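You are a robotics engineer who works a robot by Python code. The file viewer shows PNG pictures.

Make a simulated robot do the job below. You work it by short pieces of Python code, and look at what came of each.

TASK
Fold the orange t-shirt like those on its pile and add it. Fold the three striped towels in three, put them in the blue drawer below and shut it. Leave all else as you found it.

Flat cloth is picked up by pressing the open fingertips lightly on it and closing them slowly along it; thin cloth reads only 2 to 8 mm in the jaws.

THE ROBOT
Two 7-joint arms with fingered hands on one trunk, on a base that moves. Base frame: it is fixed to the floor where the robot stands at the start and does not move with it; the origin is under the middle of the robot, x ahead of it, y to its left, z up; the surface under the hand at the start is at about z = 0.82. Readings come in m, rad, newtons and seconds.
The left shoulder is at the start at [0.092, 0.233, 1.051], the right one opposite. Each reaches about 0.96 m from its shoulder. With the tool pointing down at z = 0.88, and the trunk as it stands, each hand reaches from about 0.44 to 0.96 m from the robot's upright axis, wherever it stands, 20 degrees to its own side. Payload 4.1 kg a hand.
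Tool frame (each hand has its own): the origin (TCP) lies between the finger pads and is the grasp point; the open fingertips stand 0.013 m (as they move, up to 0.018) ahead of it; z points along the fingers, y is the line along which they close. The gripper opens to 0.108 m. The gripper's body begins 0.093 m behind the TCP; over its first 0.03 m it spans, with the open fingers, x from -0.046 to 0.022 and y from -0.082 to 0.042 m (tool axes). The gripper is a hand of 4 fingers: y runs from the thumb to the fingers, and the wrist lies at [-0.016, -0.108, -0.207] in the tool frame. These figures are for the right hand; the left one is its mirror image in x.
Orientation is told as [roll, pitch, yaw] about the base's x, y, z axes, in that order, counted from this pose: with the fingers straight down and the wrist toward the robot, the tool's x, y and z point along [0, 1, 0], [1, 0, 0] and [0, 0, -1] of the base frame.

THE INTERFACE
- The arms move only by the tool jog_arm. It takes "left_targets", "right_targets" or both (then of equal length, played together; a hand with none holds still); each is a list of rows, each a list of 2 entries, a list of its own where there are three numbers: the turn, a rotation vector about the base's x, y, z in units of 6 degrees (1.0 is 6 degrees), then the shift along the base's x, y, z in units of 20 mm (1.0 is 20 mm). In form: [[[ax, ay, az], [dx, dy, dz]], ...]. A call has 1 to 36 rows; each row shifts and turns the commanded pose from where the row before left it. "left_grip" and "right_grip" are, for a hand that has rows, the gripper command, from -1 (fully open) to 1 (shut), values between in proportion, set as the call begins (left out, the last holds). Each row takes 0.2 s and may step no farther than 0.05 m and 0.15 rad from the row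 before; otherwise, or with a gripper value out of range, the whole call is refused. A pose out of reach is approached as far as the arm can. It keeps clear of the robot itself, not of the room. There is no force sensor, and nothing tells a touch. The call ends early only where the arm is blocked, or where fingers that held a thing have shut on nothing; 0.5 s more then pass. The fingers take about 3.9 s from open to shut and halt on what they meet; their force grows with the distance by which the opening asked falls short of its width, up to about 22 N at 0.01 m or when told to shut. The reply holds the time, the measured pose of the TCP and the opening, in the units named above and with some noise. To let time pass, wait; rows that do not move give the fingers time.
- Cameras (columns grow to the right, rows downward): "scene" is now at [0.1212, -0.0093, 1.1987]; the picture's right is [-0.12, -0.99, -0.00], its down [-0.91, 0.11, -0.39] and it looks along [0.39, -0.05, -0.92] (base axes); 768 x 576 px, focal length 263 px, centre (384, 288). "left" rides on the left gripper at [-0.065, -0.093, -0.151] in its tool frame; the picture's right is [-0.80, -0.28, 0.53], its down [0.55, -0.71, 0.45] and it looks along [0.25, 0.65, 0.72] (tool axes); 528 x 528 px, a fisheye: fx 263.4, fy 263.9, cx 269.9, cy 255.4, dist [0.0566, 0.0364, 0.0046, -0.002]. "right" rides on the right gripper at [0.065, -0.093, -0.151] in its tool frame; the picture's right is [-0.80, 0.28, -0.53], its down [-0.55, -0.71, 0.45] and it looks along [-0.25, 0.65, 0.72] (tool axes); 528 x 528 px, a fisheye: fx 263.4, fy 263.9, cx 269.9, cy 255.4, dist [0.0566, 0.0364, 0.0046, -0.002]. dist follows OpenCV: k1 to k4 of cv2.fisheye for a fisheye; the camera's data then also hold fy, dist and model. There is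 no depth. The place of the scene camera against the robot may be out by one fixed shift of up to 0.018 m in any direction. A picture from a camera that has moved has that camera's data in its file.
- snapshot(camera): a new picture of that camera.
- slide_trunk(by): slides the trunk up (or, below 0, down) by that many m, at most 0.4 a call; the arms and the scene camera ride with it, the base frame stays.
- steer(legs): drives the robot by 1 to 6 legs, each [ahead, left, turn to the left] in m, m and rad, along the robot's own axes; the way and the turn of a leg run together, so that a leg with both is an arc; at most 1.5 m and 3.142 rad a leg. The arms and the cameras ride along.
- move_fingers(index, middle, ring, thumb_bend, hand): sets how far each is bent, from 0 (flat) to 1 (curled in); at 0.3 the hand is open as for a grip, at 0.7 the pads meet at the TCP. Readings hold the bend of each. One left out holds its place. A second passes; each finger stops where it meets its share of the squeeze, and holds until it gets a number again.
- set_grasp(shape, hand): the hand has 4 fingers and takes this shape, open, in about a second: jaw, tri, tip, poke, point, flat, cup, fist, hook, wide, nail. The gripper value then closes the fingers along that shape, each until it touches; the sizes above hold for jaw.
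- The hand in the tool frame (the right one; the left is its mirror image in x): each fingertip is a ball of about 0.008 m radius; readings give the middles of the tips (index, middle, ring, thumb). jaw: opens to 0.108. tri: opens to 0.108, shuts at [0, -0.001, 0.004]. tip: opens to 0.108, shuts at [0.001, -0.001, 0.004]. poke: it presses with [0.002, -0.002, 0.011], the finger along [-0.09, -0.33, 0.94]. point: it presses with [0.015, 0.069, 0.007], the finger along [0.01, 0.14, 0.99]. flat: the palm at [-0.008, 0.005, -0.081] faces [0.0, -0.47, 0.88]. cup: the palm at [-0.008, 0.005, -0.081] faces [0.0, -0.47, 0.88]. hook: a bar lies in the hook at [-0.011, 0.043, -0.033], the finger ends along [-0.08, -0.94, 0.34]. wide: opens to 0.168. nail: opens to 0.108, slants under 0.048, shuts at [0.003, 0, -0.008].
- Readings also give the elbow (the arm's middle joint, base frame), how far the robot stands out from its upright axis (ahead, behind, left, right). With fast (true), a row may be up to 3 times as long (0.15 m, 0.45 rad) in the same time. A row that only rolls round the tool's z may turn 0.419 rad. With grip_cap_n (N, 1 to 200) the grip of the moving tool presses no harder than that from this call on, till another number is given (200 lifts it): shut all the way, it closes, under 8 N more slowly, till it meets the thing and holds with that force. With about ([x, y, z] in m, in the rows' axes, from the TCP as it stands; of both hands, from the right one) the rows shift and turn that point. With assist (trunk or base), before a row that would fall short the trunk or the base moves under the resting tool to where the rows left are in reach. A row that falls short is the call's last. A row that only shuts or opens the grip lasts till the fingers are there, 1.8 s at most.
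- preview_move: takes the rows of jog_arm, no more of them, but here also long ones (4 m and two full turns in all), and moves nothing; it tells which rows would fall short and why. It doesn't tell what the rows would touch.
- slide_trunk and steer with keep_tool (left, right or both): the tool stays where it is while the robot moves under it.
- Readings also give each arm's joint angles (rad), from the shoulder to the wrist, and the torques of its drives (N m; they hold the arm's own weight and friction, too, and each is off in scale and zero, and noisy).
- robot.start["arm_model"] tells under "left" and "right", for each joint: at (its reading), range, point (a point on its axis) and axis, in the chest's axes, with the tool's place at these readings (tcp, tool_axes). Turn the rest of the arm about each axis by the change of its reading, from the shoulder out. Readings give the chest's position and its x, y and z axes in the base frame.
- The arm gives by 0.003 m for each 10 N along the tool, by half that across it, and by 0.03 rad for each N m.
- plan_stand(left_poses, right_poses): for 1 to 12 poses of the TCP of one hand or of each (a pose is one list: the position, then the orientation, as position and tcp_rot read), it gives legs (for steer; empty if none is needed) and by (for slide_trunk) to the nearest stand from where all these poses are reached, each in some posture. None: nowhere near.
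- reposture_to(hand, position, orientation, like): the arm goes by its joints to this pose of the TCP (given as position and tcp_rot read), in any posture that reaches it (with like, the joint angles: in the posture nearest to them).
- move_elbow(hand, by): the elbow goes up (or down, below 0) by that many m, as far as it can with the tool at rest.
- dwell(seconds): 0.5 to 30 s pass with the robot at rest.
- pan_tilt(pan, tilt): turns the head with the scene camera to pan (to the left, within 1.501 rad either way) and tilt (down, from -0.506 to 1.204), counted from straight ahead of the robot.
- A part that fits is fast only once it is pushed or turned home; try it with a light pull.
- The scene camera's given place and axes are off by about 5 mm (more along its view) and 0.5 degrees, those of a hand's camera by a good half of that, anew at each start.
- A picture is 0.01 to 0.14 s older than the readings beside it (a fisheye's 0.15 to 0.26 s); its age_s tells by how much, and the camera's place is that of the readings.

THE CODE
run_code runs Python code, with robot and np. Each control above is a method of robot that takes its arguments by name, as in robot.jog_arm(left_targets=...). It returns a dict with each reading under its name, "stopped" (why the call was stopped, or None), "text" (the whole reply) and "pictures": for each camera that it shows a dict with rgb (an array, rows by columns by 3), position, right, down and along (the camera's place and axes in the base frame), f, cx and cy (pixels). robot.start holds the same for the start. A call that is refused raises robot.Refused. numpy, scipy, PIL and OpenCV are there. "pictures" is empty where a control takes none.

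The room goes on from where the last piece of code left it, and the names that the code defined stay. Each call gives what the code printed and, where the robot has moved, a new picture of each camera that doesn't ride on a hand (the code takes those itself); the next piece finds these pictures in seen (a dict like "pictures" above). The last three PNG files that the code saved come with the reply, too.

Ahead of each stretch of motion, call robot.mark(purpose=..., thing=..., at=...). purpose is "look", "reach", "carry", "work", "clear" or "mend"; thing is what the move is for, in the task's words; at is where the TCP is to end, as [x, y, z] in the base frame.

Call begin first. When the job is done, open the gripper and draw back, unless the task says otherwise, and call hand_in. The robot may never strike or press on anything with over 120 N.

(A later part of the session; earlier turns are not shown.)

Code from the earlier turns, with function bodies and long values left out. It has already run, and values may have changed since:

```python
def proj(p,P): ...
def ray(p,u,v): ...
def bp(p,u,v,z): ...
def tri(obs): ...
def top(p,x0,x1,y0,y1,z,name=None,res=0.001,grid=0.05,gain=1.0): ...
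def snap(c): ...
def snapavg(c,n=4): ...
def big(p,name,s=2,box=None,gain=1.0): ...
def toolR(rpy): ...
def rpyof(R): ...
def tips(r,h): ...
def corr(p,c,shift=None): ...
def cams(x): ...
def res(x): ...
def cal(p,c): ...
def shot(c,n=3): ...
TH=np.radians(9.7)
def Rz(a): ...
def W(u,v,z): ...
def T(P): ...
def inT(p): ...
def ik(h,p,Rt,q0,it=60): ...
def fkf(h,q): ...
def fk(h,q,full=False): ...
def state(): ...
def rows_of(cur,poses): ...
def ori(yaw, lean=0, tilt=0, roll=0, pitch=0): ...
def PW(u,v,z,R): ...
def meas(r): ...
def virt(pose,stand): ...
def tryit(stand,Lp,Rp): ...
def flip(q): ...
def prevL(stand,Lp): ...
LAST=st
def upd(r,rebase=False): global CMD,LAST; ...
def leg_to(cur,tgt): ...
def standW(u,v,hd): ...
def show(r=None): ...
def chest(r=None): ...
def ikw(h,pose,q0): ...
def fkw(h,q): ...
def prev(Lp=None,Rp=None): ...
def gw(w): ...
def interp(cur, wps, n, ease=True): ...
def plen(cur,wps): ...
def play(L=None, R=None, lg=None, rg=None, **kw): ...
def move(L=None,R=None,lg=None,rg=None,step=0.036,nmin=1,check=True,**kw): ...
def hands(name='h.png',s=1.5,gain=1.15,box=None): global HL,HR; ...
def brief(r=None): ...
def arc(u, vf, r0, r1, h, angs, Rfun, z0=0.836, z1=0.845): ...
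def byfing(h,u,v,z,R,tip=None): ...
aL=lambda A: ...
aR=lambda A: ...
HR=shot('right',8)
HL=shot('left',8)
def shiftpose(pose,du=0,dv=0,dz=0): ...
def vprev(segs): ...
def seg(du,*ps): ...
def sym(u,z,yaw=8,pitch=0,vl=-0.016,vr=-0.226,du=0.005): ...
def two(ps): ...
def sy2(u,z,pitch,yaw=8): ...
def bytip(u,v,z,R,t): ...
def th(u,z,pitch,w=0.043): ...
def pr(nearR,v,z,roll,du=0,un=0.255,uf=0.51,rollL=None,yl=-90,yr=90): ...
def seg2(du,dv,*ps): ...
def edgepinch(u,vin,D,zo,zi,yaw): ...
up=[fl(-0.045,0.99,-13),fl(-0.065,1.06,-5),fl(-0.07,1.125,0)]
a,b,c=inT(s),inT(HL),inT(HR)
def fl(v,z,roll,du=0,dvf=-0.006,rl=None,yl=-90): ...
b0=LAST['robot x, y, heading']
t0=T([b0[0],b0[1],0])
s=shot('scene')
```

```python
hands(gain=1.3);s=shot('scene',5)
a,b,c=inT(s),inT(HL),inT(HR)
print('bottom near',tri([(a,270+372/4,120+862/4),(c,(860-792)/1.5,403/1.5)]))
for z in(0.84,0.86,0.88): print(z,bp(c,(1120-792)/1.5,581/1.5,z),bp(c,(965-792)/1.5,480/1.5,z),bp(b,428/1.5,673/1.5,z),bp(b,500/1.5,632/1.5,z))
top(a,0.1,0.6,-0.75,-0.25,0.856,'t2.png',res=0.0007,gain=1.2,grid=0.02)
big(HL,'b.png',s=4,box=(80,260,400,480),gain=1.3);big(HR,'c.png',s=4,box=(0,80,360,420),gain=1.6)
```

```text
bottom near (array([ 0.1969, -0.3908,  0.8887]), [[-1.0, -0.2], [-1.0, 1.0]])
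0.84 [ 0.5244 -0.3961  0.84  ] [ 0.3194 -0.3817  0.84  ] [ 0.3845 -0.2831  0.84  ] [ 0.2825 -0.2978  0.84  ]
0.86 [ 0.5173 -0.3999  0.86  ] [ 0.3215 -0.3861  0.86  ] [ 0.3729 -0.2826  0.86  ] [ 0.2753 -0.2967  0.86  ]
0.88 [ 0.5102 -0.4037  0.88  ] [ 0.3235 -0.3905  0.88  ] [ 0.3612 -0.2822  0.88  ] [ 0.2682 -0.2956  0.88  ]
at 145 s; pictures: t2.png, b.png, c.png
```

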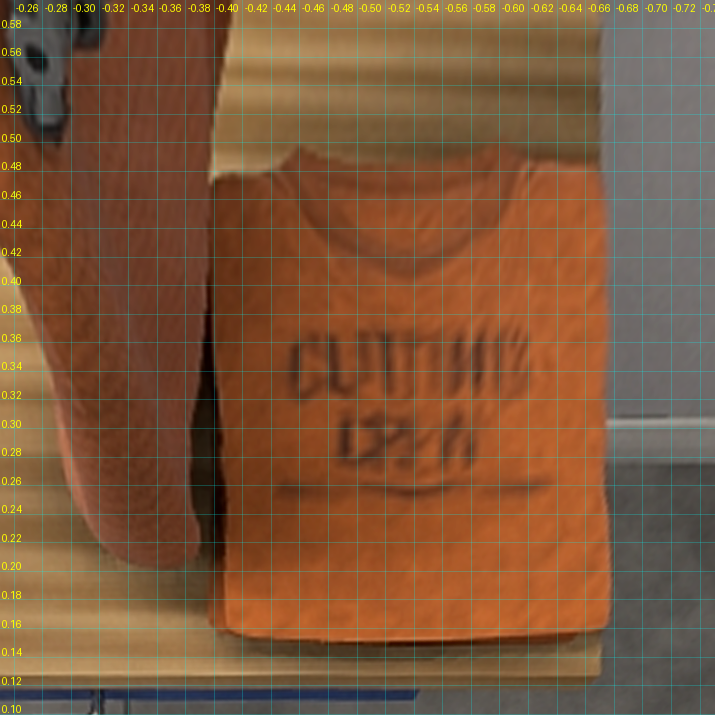

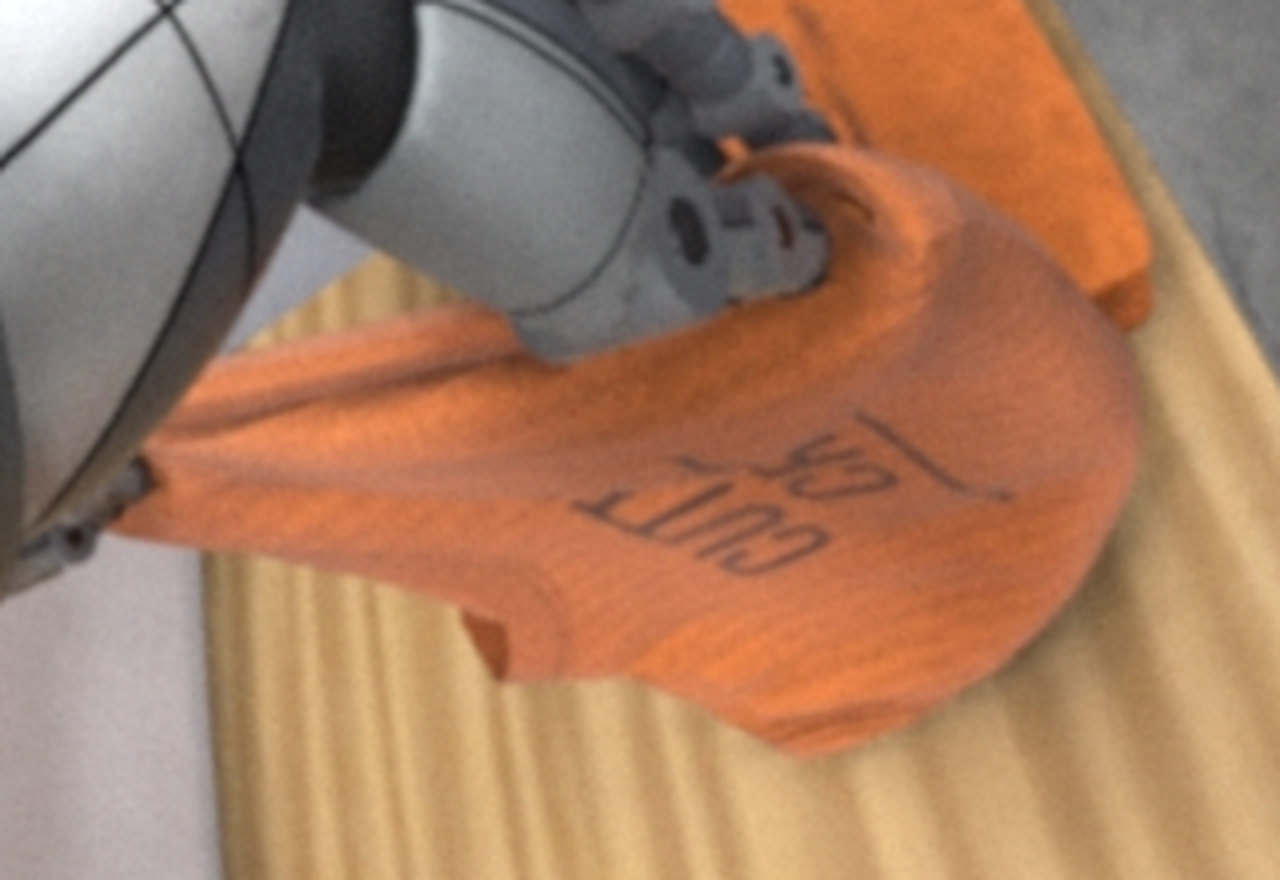

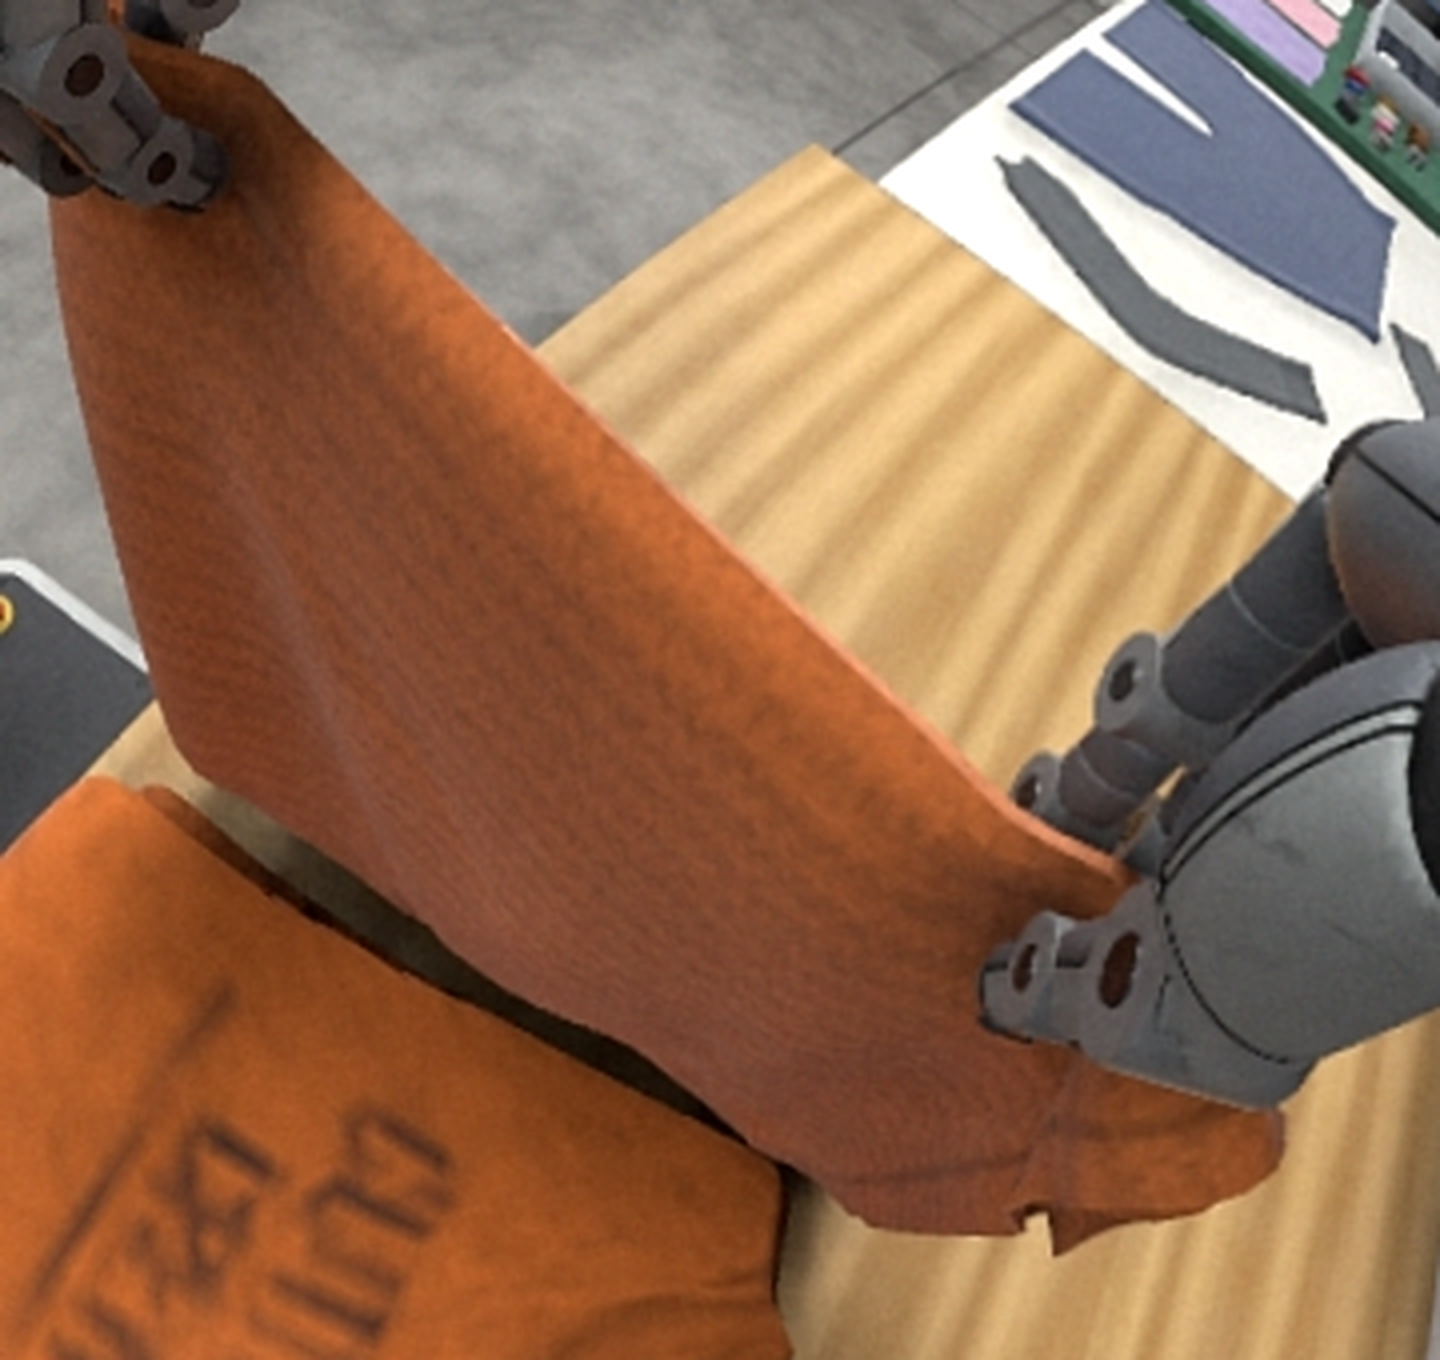

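```python
robot.mark(purpose='mend',thing='orange t-shirt',at=W(0.375,0.03,0.85).tolist())
du=0.123
dn=[fl(-0.15,1.11,-3,du,dvf=-0.015),fl(-0.08,1.04,-10,du),fl(-0.01,0.95,-18,du),fl(0.035,0.875,-26,du),fl(0.04,0.848,-28,du)]
print(vprev([seg2(0.184,0.2,fl(-0.167,1.14,0,du,dvf=-0.03),*dn)]))
b0=LAST['robot x, y, heading'];t0=T([b0[0],b0[1],0])
upd(robot.steer(legs=[leg_to(np.array(b0),standW(t0[0]+0.184,t0[1]+0.2,np.degrees(b0[2]-TH)))]),True)
show();hands(gain=1.3)
s=shot('scene');big(s,'a.png',s=4,box=(230,100,520,400),gain=1.2)
```

```text
right hand would fall short: row 4, 5, 6 (row 4: the arm would meet the robot's body; short by 0.007 m and 0.017 rad; no clear posture reaches the last pose from here; it does with the base 0.141 m ahead and 0.141 to the left; with assist the robot looks for a place from which the rows are in reach)
t 151.8 base [-0.044 -0.244] 0.3 chest z 1.1528
left tcp [ 0.3756 -0.1638  1.1409] cmd [ 0.3756 -0.1638  1.1409] rpy [  0.1   0.1 -90.1] w 0.0 bend [0.69, 0.7, 0.71, 0.68]
   tips [[0.3669, -0.1676, 1.1361], [0.3864, -0.1678, 1.1361], [0.403, -0.1642, 1.1399], [0.3758, -0.1514, 1.1366]] 
   q [2.403, 1.239, -2.232, 2.124, -0.374, 0.693, 2.114] tau [15.96, -4.18, 4.23, -2.21, 1.04, -0.21, -0.14]
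right tcp [ 0.6135 -0.1935  1.1414] cmd [ 0.6135 -0.1935  1.1414] rpy [-0.   0.1 89.9] w 0.0 bend [0.7, 0.7, 0.71, 0.69]
   tips [[0.6032, -0.1883, 1.136], [0.6267, -0.1878, 1.1352], [0.6412, -0.1934, 1.1405], [0.6134, -0.2063, 1.1378]] 
   q [1.97, 0.682, -1.847, 1.122, -0.403, 1.054, 2.086] tau [28.85, 8.62, 8.66, -4.94, 1.51, -0.28, -0.02]
at 152 s; pictures: scene, h.png, a.png
```

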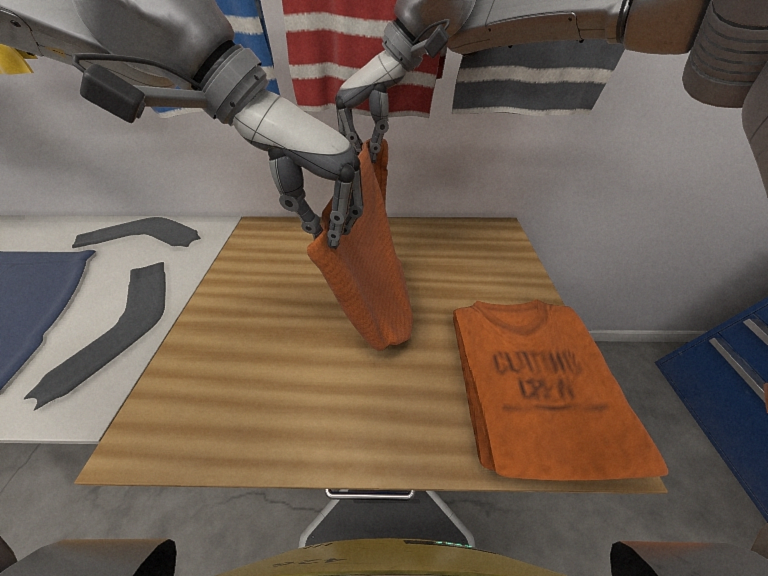

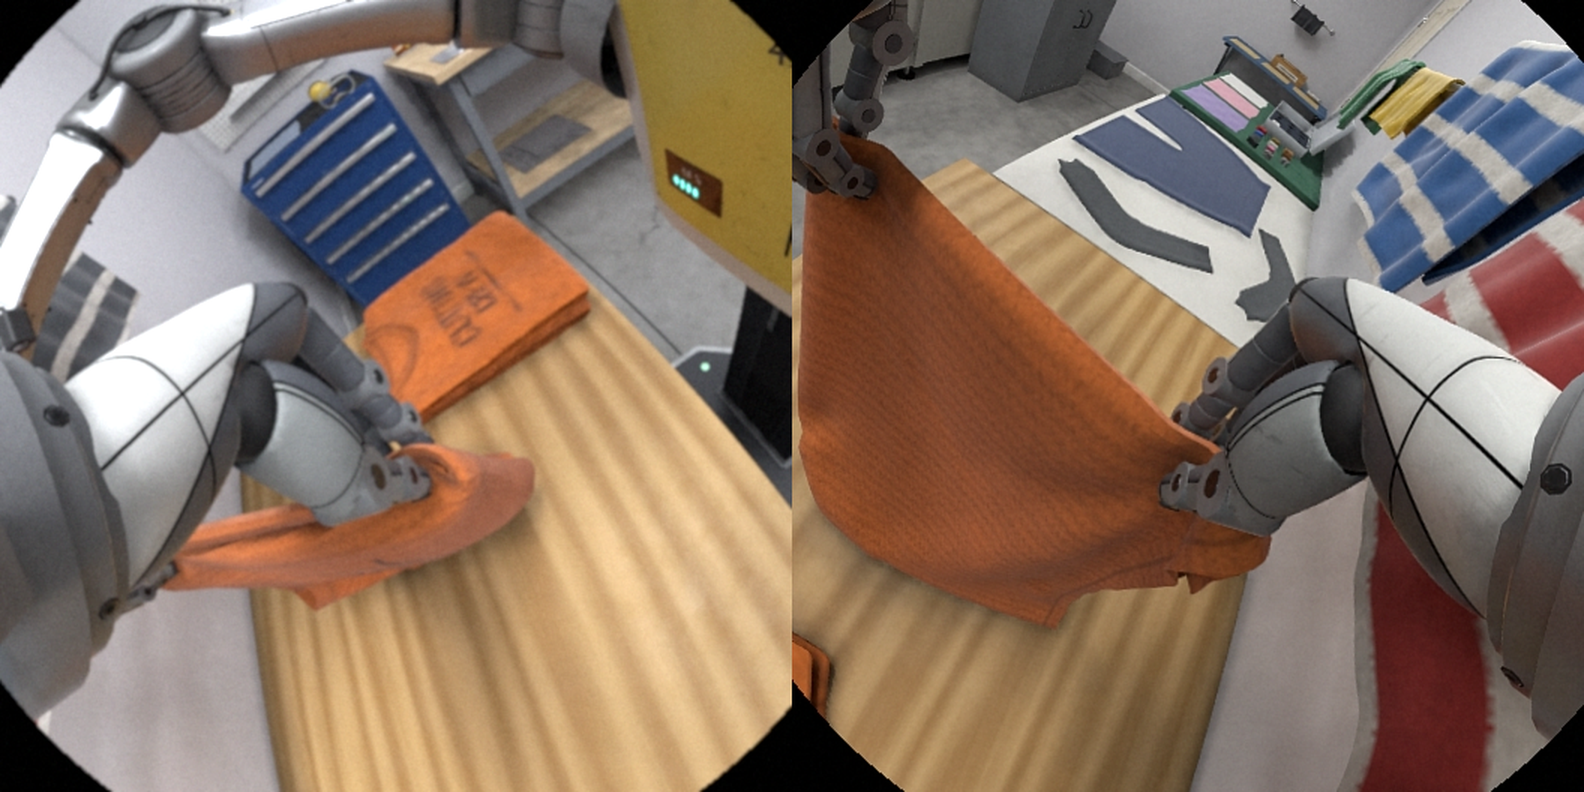

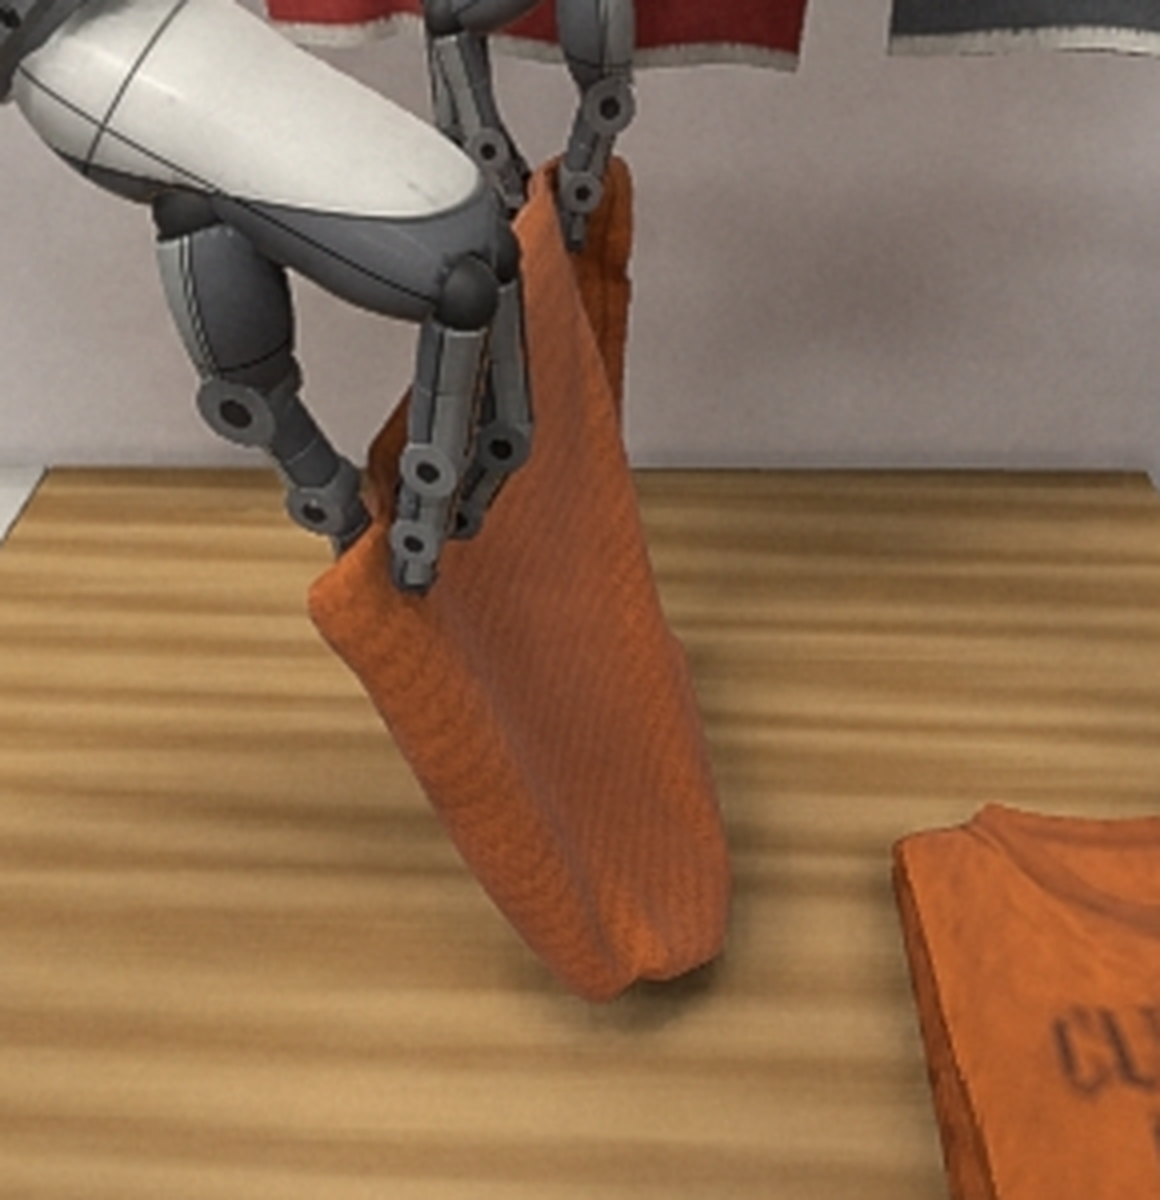

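```python
def fl2(v,z,rl,rr,du=0.123,dvf=-0.006,yr=90): return PW(0.252+du,v,z,ori(-90,roll=rl)),PW(0.49+du,v+dvf,z,ori(yr,roll=rr))
for rr in(-20,-12,-5):
    dn=[fl2(-0.135,1.09,-3,-3,dvf=-0.018),fl2(-0.09,1.0,-12,rr*0.5),fl2(-0.05,0.92,-20,rr*0.8),fl2(-0.025,0.865,-26,rr),fl2(-0.02,0.85,-28,rr)]
    o=prev(*two(dn+[fl2(0.0,0.86,-28,rr),fl2(0.0,0.9,-20,rr)]));print(rr,o)
    if 'every row' in o: break
move(*two(dn),step=0.028)
show();hands(gain=1.3)
s=shot('scene');top(inT(s),0.2,0.85,-0.5,0.15,0.835,'t2.png',res=0.0007,gain=1.2,grid=0.05)
```

```text
-20 right hand would fall short: row 5, 6, 7 (row 5: the arm would meet the robot's body; short by 0.016 m and 0.0 rad; no clear posture reaches the last pose from here; it does with the base 0.1 m ahead and 0.0 to the left; it does with the tool turned by [0.209, -0.14, 0.07] rad about the base axes; with assist the robot looks for a place from which the rows are in reach)
-12 every row is in reach
t 155.1 base [-0.044 -0.244] 0.3 chest z 1.1526
left tcp [ 0.3748 -0.0195  0.85  ] cmd [ 0.375 -0.02   0.85 ] rpy [ -0.2 -28.2 -89.7] w 0.0 bend [0.68, 0.7, 0.71, 0.68]
   tips [[0.3655, -0.0262, 0.8479], [0.3857, -0.0263, 0.8466], [0.4022, -0.0202, 0.8491], [0.3752, -0.0102, 0.8405]] 
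   q [1.101, 1.499, -1.883, 2.061, 0.017, 0.634, 0.799] tau [13.9, 12.96, 3.18, 3.04, -0.11, 0.9, -0.15]
right tcp [ 0.6127 -0.0248  0.8504] cmd [ 0.613 -0.026  0.85 ] rpy [ 0.  11.7 89.8] w 0.0 bend [0.7, 0.7, 0.71, 0.7]
   tips [[0.6028, -0.022, 0.8451], [0.6259, -0.0204, 0.8432], [0.6404, -0.0249, 0.8495], [0.6126, -0.0394, 0.8494]] 
   q [1.667, -0.002, -2.046, 0.527, -0.445, 0.939, 2.087] tau [28.37, 9.04, 4.49, -4.12, 0.95, -0.07, -0.02]
at 156 s; pictures: scene, h.png, t2.png
```

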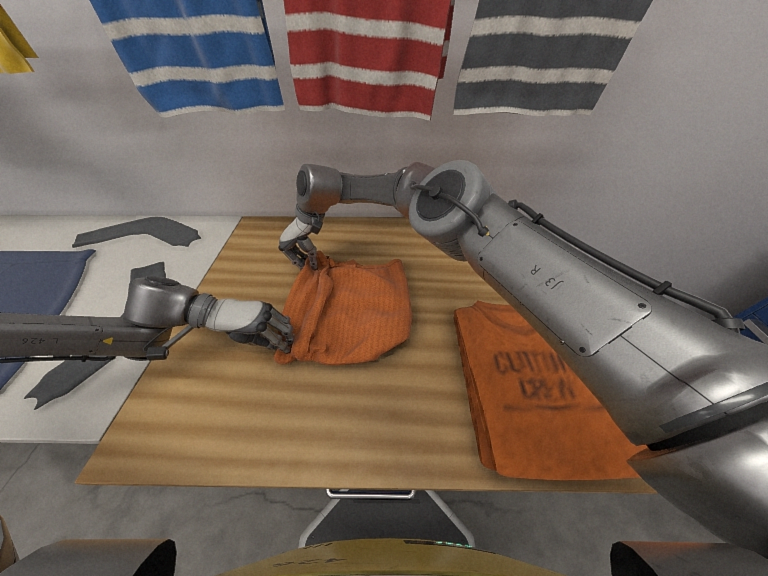

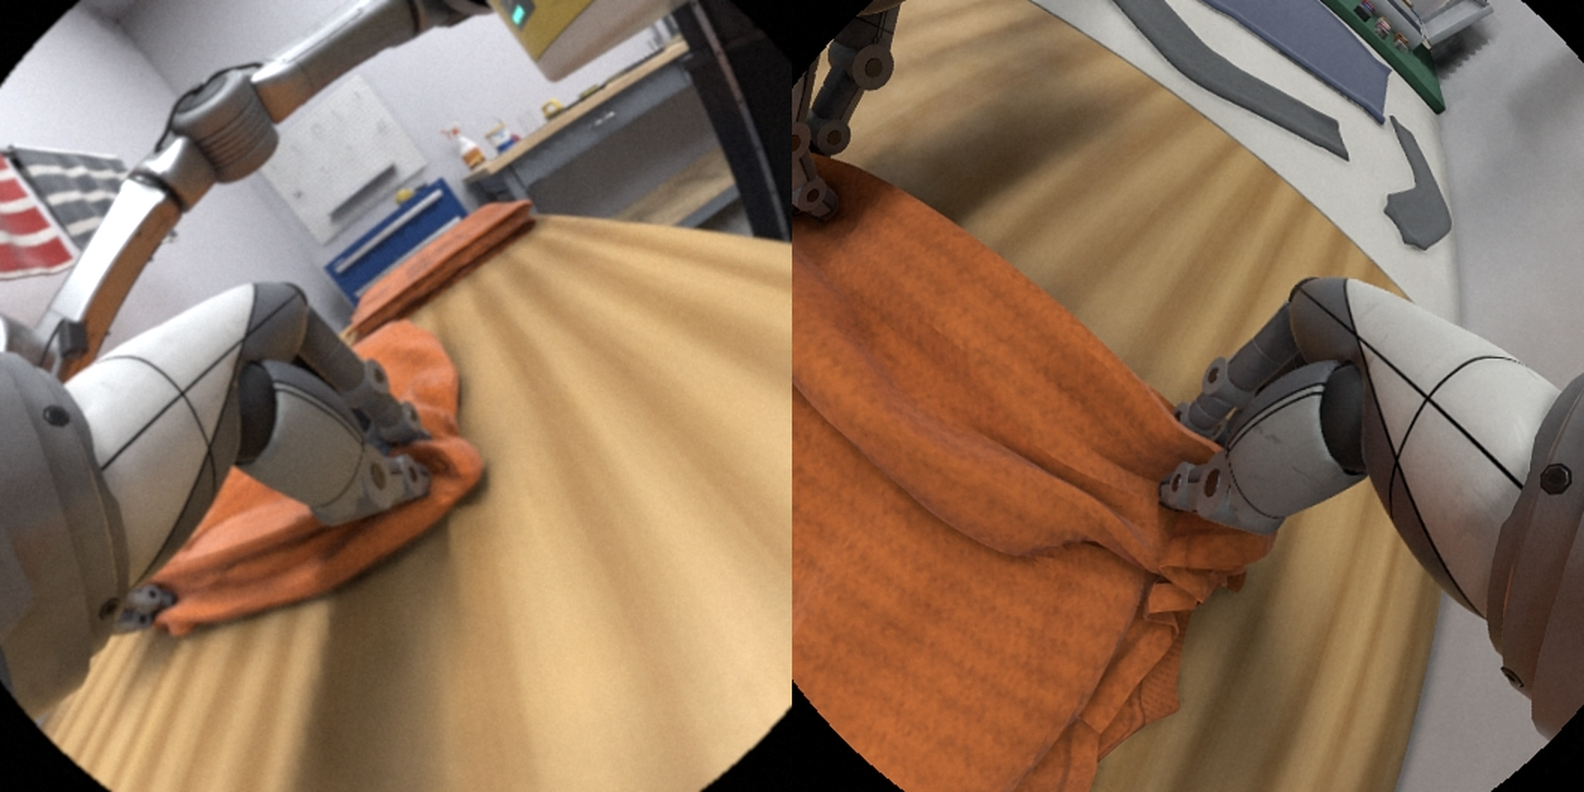

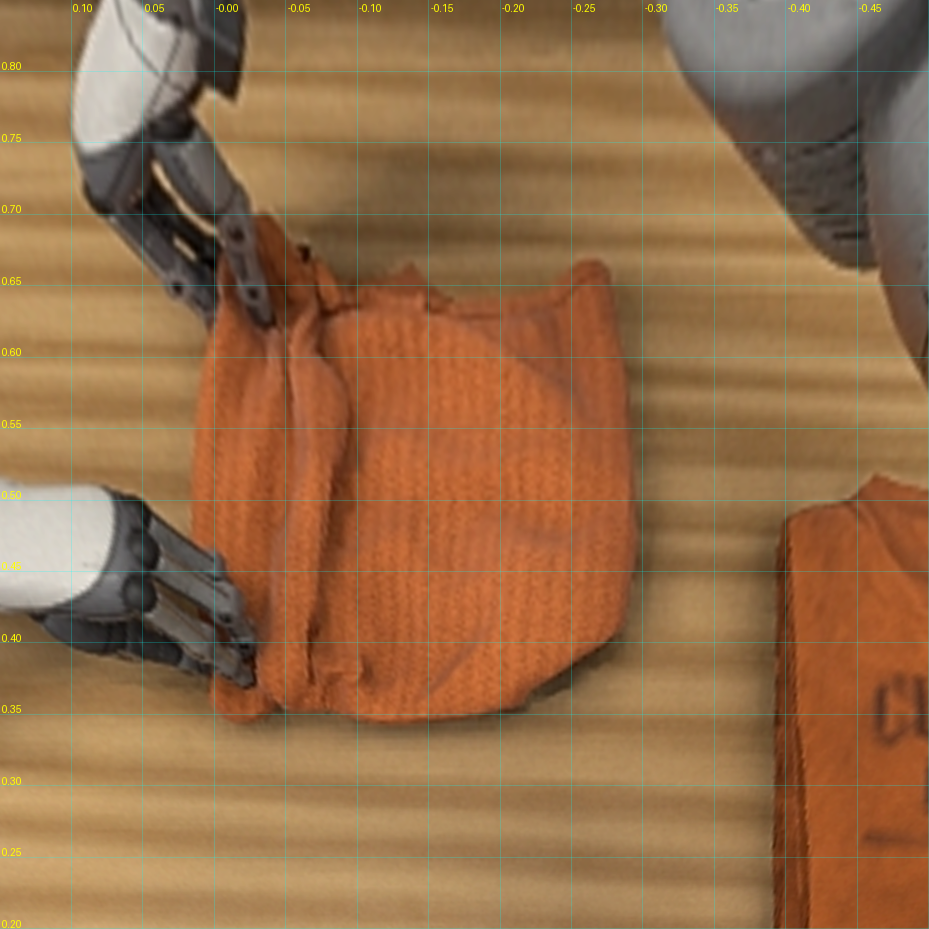

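```python
b0=LAST['robot x, y, heading'];t0=T([b0[0],b0[1],0])
upd(robot.steer(legs=[leg_to(np.array(b0),standW(t0[0],t0[1]+0.10,np.degrees(b0[2]-TH)))]),True)
show();hands(gain=1.3)
s=shot('scene');top(inT(s),0.2,0.85,-0.5,0.2,0.835,'t2.png',res=0.0007,gain=1.2,grid=0.05)
```

```text
t 157.3 base [-0.052 -0.142] 0.1 chest z 1.1524
left tcp [0.3749 0.0801 0.8502] cmd [0.3749 0.0801 0.8502] rpy [ -0.2 -28.  -89.7] w 0.0 bend [0.68, 0.7, 0.71, 0.68]
   tips [[0.3656, 0.0734, 0.8481], [0.3858, 0.0733, 0.8468], [0.4023, 0.0794, 0.8493], [0.3753, 0.0894, 0.8407]] 
   q [1.103, 1.499, -1.885, 2.065, 0.014, 0.628, 0.803] tau [14.85, 13.37, 4.12, 2.72, 0.09, 1.22, -0.12]
right tcp [0.6131 0.0748 0.85  ] cmd [0.6131 0.0748 0.85  ] rpy [ 0.  12.1 89.7] w 0.0 bend [0.7, 0.7, 0.71, 0.7]
   tips [[0.6032, 0.0776, 0.8447], [0.6263, 0.0791, 0.8427], [0.6408, 0.0746, 0.8491], [0.613, 0.0602, 0.8491]] 
   q [1.667, -0.009, -2.051, 0.515, -0.445, 0.949, 2.089] tau [29.75, 9.0, 5.22, -5.15, 1.25, -0.05, 0.01]
at 157 s; pictures: scene, h.png, t2.png
```

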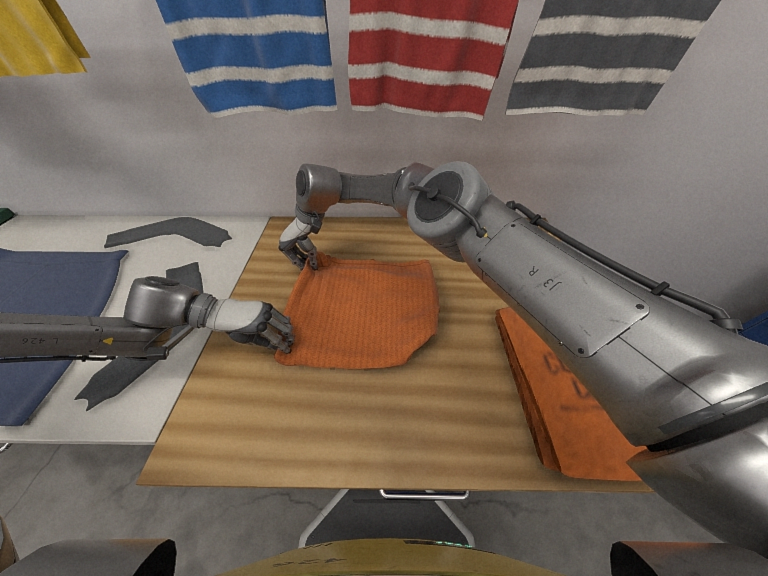

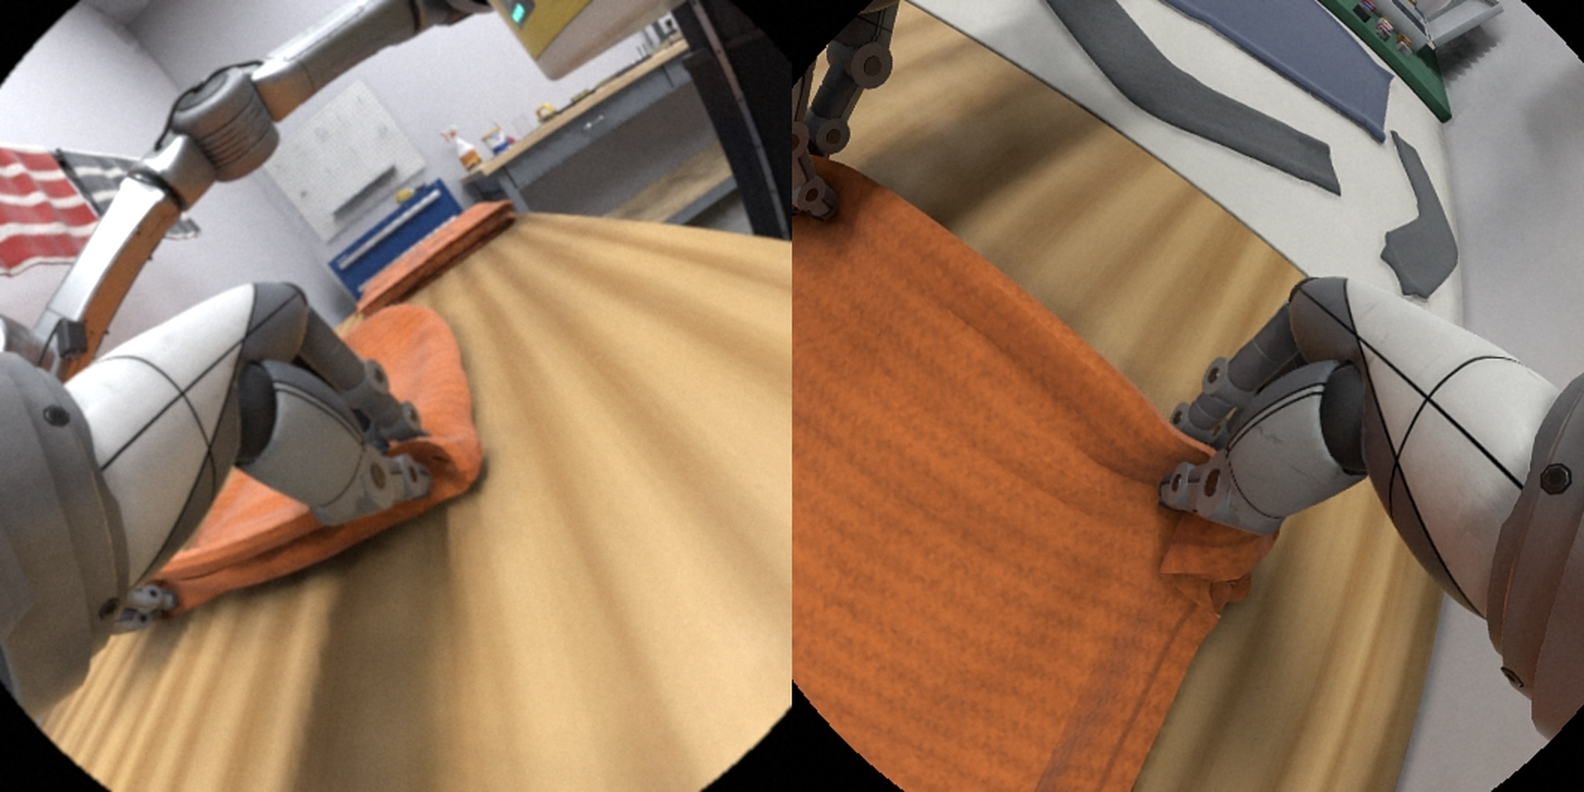

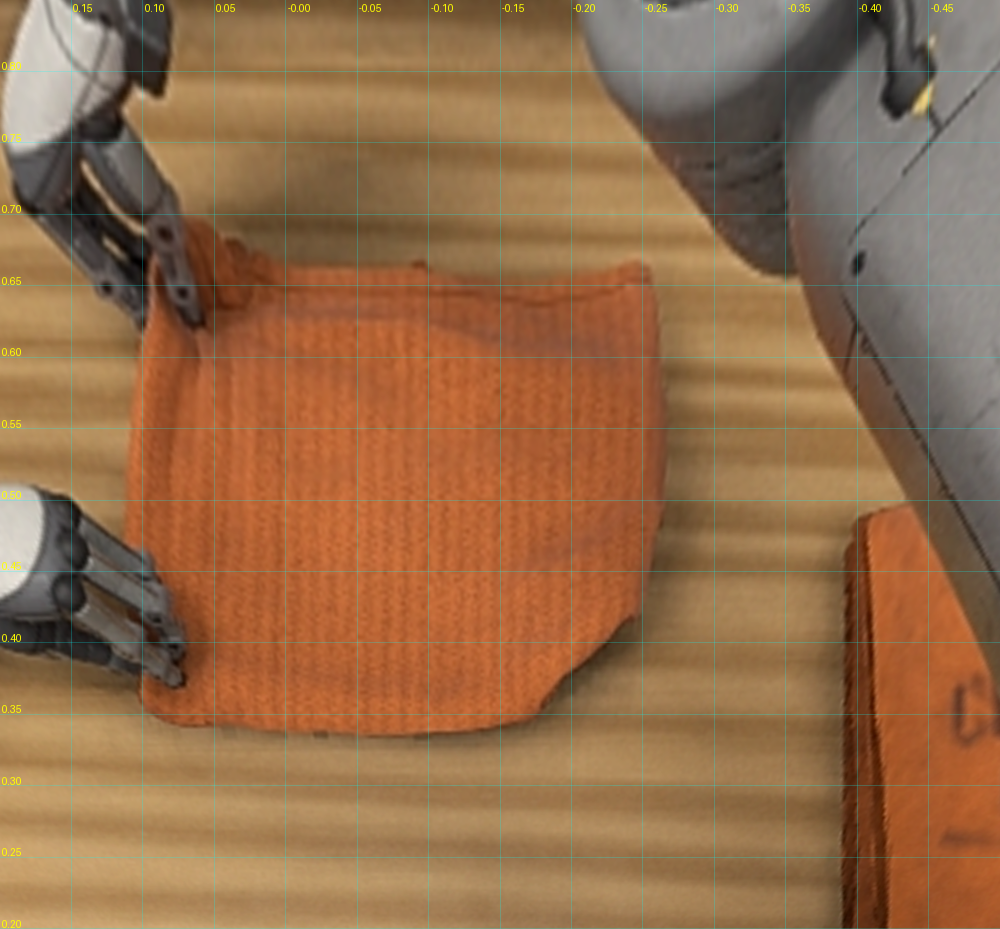

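```python
robot.mark(purpose='mend',thing='orange t-shirt',at=W(0.375,-0.12,1.39).tolist())
up=[fl2(0.06,0.92,-20,-10),fl2(0.0,1.02,-10,-5),fl2(-0.11,1.13,0,0)]
move(*two(up),step=0.032)
upd(robot.slide_trunk(by=0.26),True)
show();hands(gain=1.3)
s=shot('scene');big(s,'a.png',s=4,box=(250,100,520,450),gain=1.2)
```

```text
t 164.0 base [-0.052 -0.142] 0.1 chest z 1.4114
left tcp [ 0.3756 -0.11    1.3892] cmd [ 0.3756 -0.11    1.3892] rpy [ -0.2   0.2 -89.9] w 0.0 bend [0.69, 0.7, 0.71, 0.69]
   tips [[0.3663, -0.1149, 1.3842], [0.387, -0.1139, 1.3837], [0.403, -0.1102, 1.388], [0.3761, -0.0973, 1.3852]] 
   q [2.344, 1.127, -2.136, 2.112, -0.4, 0.611, 2.22] tau [18.26, -0.25, 3.9, -2.16, 1.05, -0.43, -0.27]
right tcp [ 0.6129 -0.1171  1.3886] cmd [ 0.6129 -0.1171  1.3886] rpy [-0.3  0.1 89.8] w 0.0 bend [0.7, 0.7, 0.71, 0.7]
   tips [[0.6024, -0.1121, 1.3836], [0.6261, -0.1114, 1.3831], [0.6406, -0.117, 1.3878], [0.613, -0.1301, 1.3845]] 
   q [1.941, 0.74, -1.826, 1.18, -0.443, 1.037, 2.077] tau [28.58, 7.91, 9.3, -3.8, 1.55, -0.19, 0.06]
at 165 s; pictures: scene, h.png, a.png
```

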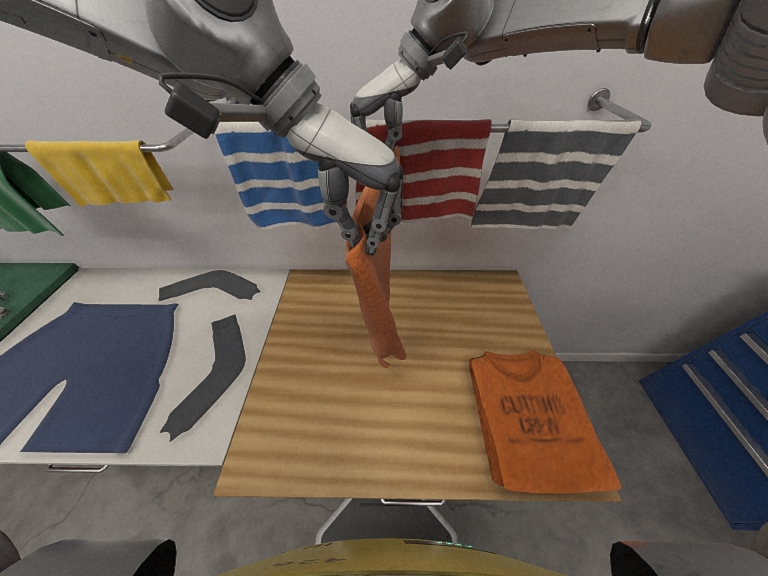

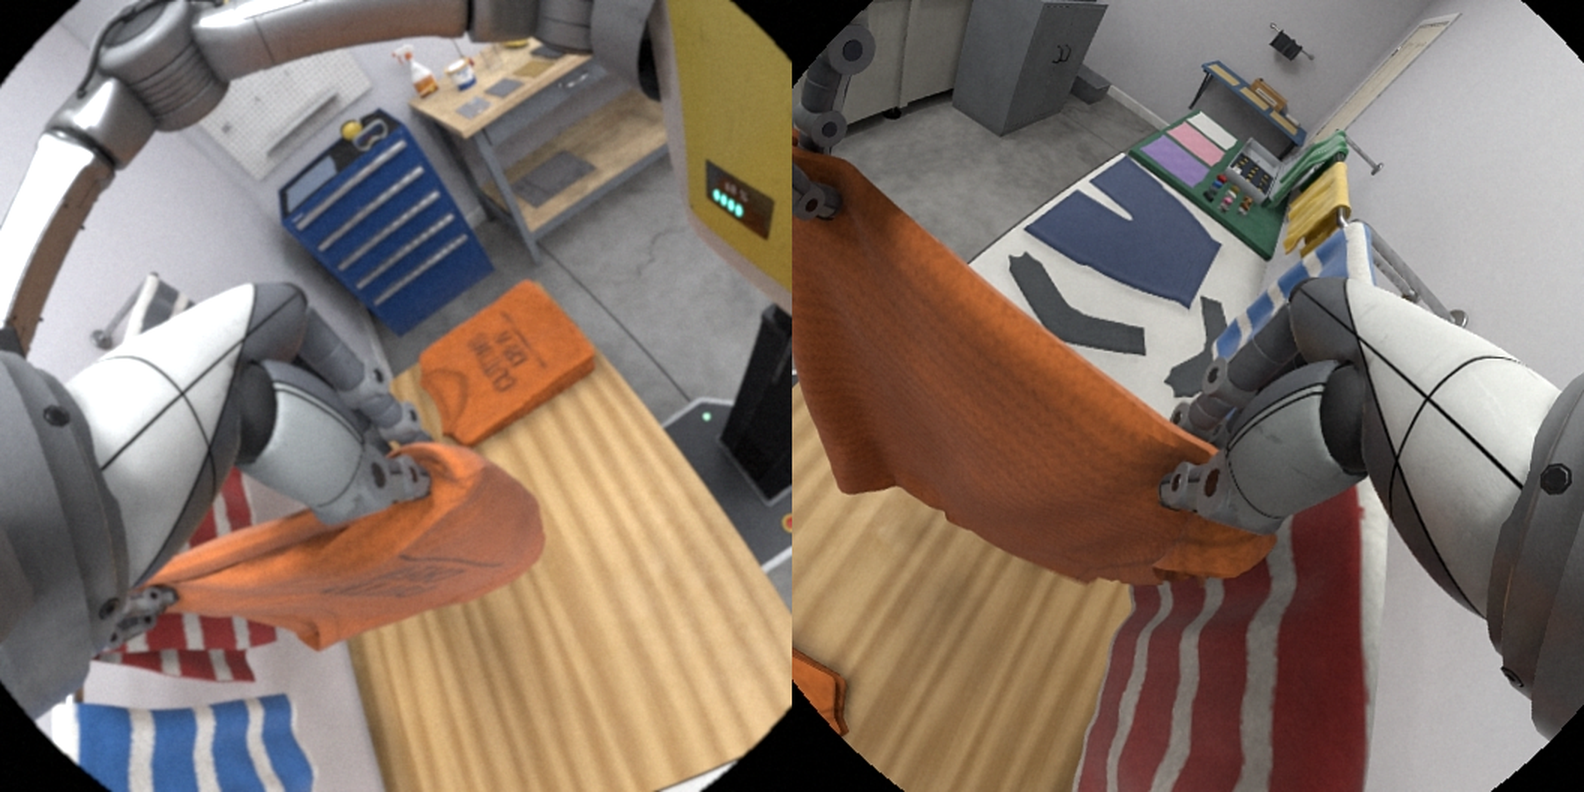

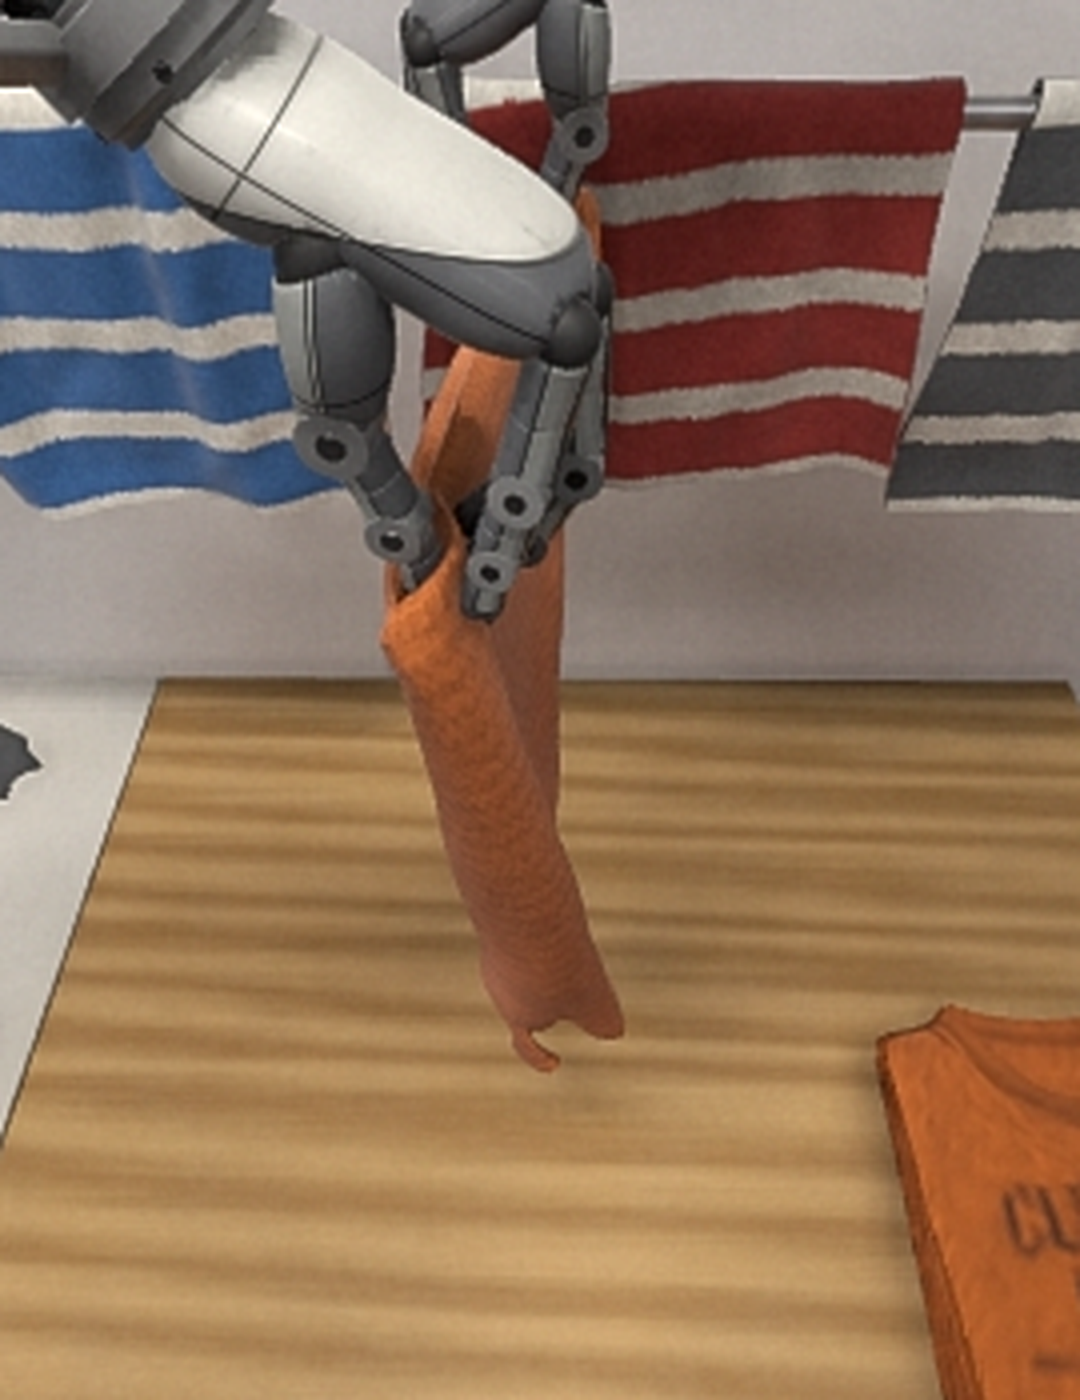

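```python
S5=s
robot.mark(purpose='carry',thing='orange t-shirt',at=W(0.19,-0.645,0.89).tolist())
big(HR,'c.png',s=4,box=(0,80,360,420),gain=1.6)
b0=LAST['robot x, y, heading'];t0=T([b0[0],b0[1],0])
upd(robot.steer(legs=[leg_to(np.array(b0),standW(t0[0]-0.187,-0.54,0))]),True)
move(*two([fl2(-0.61,1.385,0,0,du=-0.063,dvf=0)]),step=0.02)
show();hands(gain=1.3)
s=shot('scene',5);big(s,'a.png',s=4,box=(280,100,550,480),gain=1.2)
```

```text
t 170.9 base [-0.23  -0.543] -0.0 chest z 1.4115
left tcp [ 0.19   -0.6094  1.3851] cmd [ 0.189 -0.61   1.385] rpy [  0.1   0.  -89.9] w 0.0 bend [0.69, 0.7, 0.71, 0.69]
   tips [[0.1808, -0.6143, 1.3801], [0.2015, -0.6134, 1.3796], [0.2174, -0.6097, 1.3841], [0.1905, -0.5967, 1.3811]] 
   q [2.354, 0.885, -2.073, 2.03, -0.328, 0.485, 2.311] tau [18.66, 5.38, 3.38, -2.95, 0.84, -0.53, -0.22]
right tcp [ 0.4268 -0.6102  1.3849] cmd [ 0.427 -0.61   1.385] rpy [-0.2 -0.2 89.8] w 0.0 bend [0.7, 0.7, 0.71, 0.7]
   tips [[0.4162, -0.6052, 1.38], [0.4399, -0.6045, 1.3794], [0.4545, -0.6101, 1.3841], [0.4269, -0.6231, 1.3807]] 
   q [1.895, 0.904, -1.815, 1.251, -0.468, 1.094, 1.991] tau [28.56, 6.59, 9.76, -4.18, 1.65, -0.1, -0.04]
at 173 s; pictures: scene, c.png, h.png, a.png
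```

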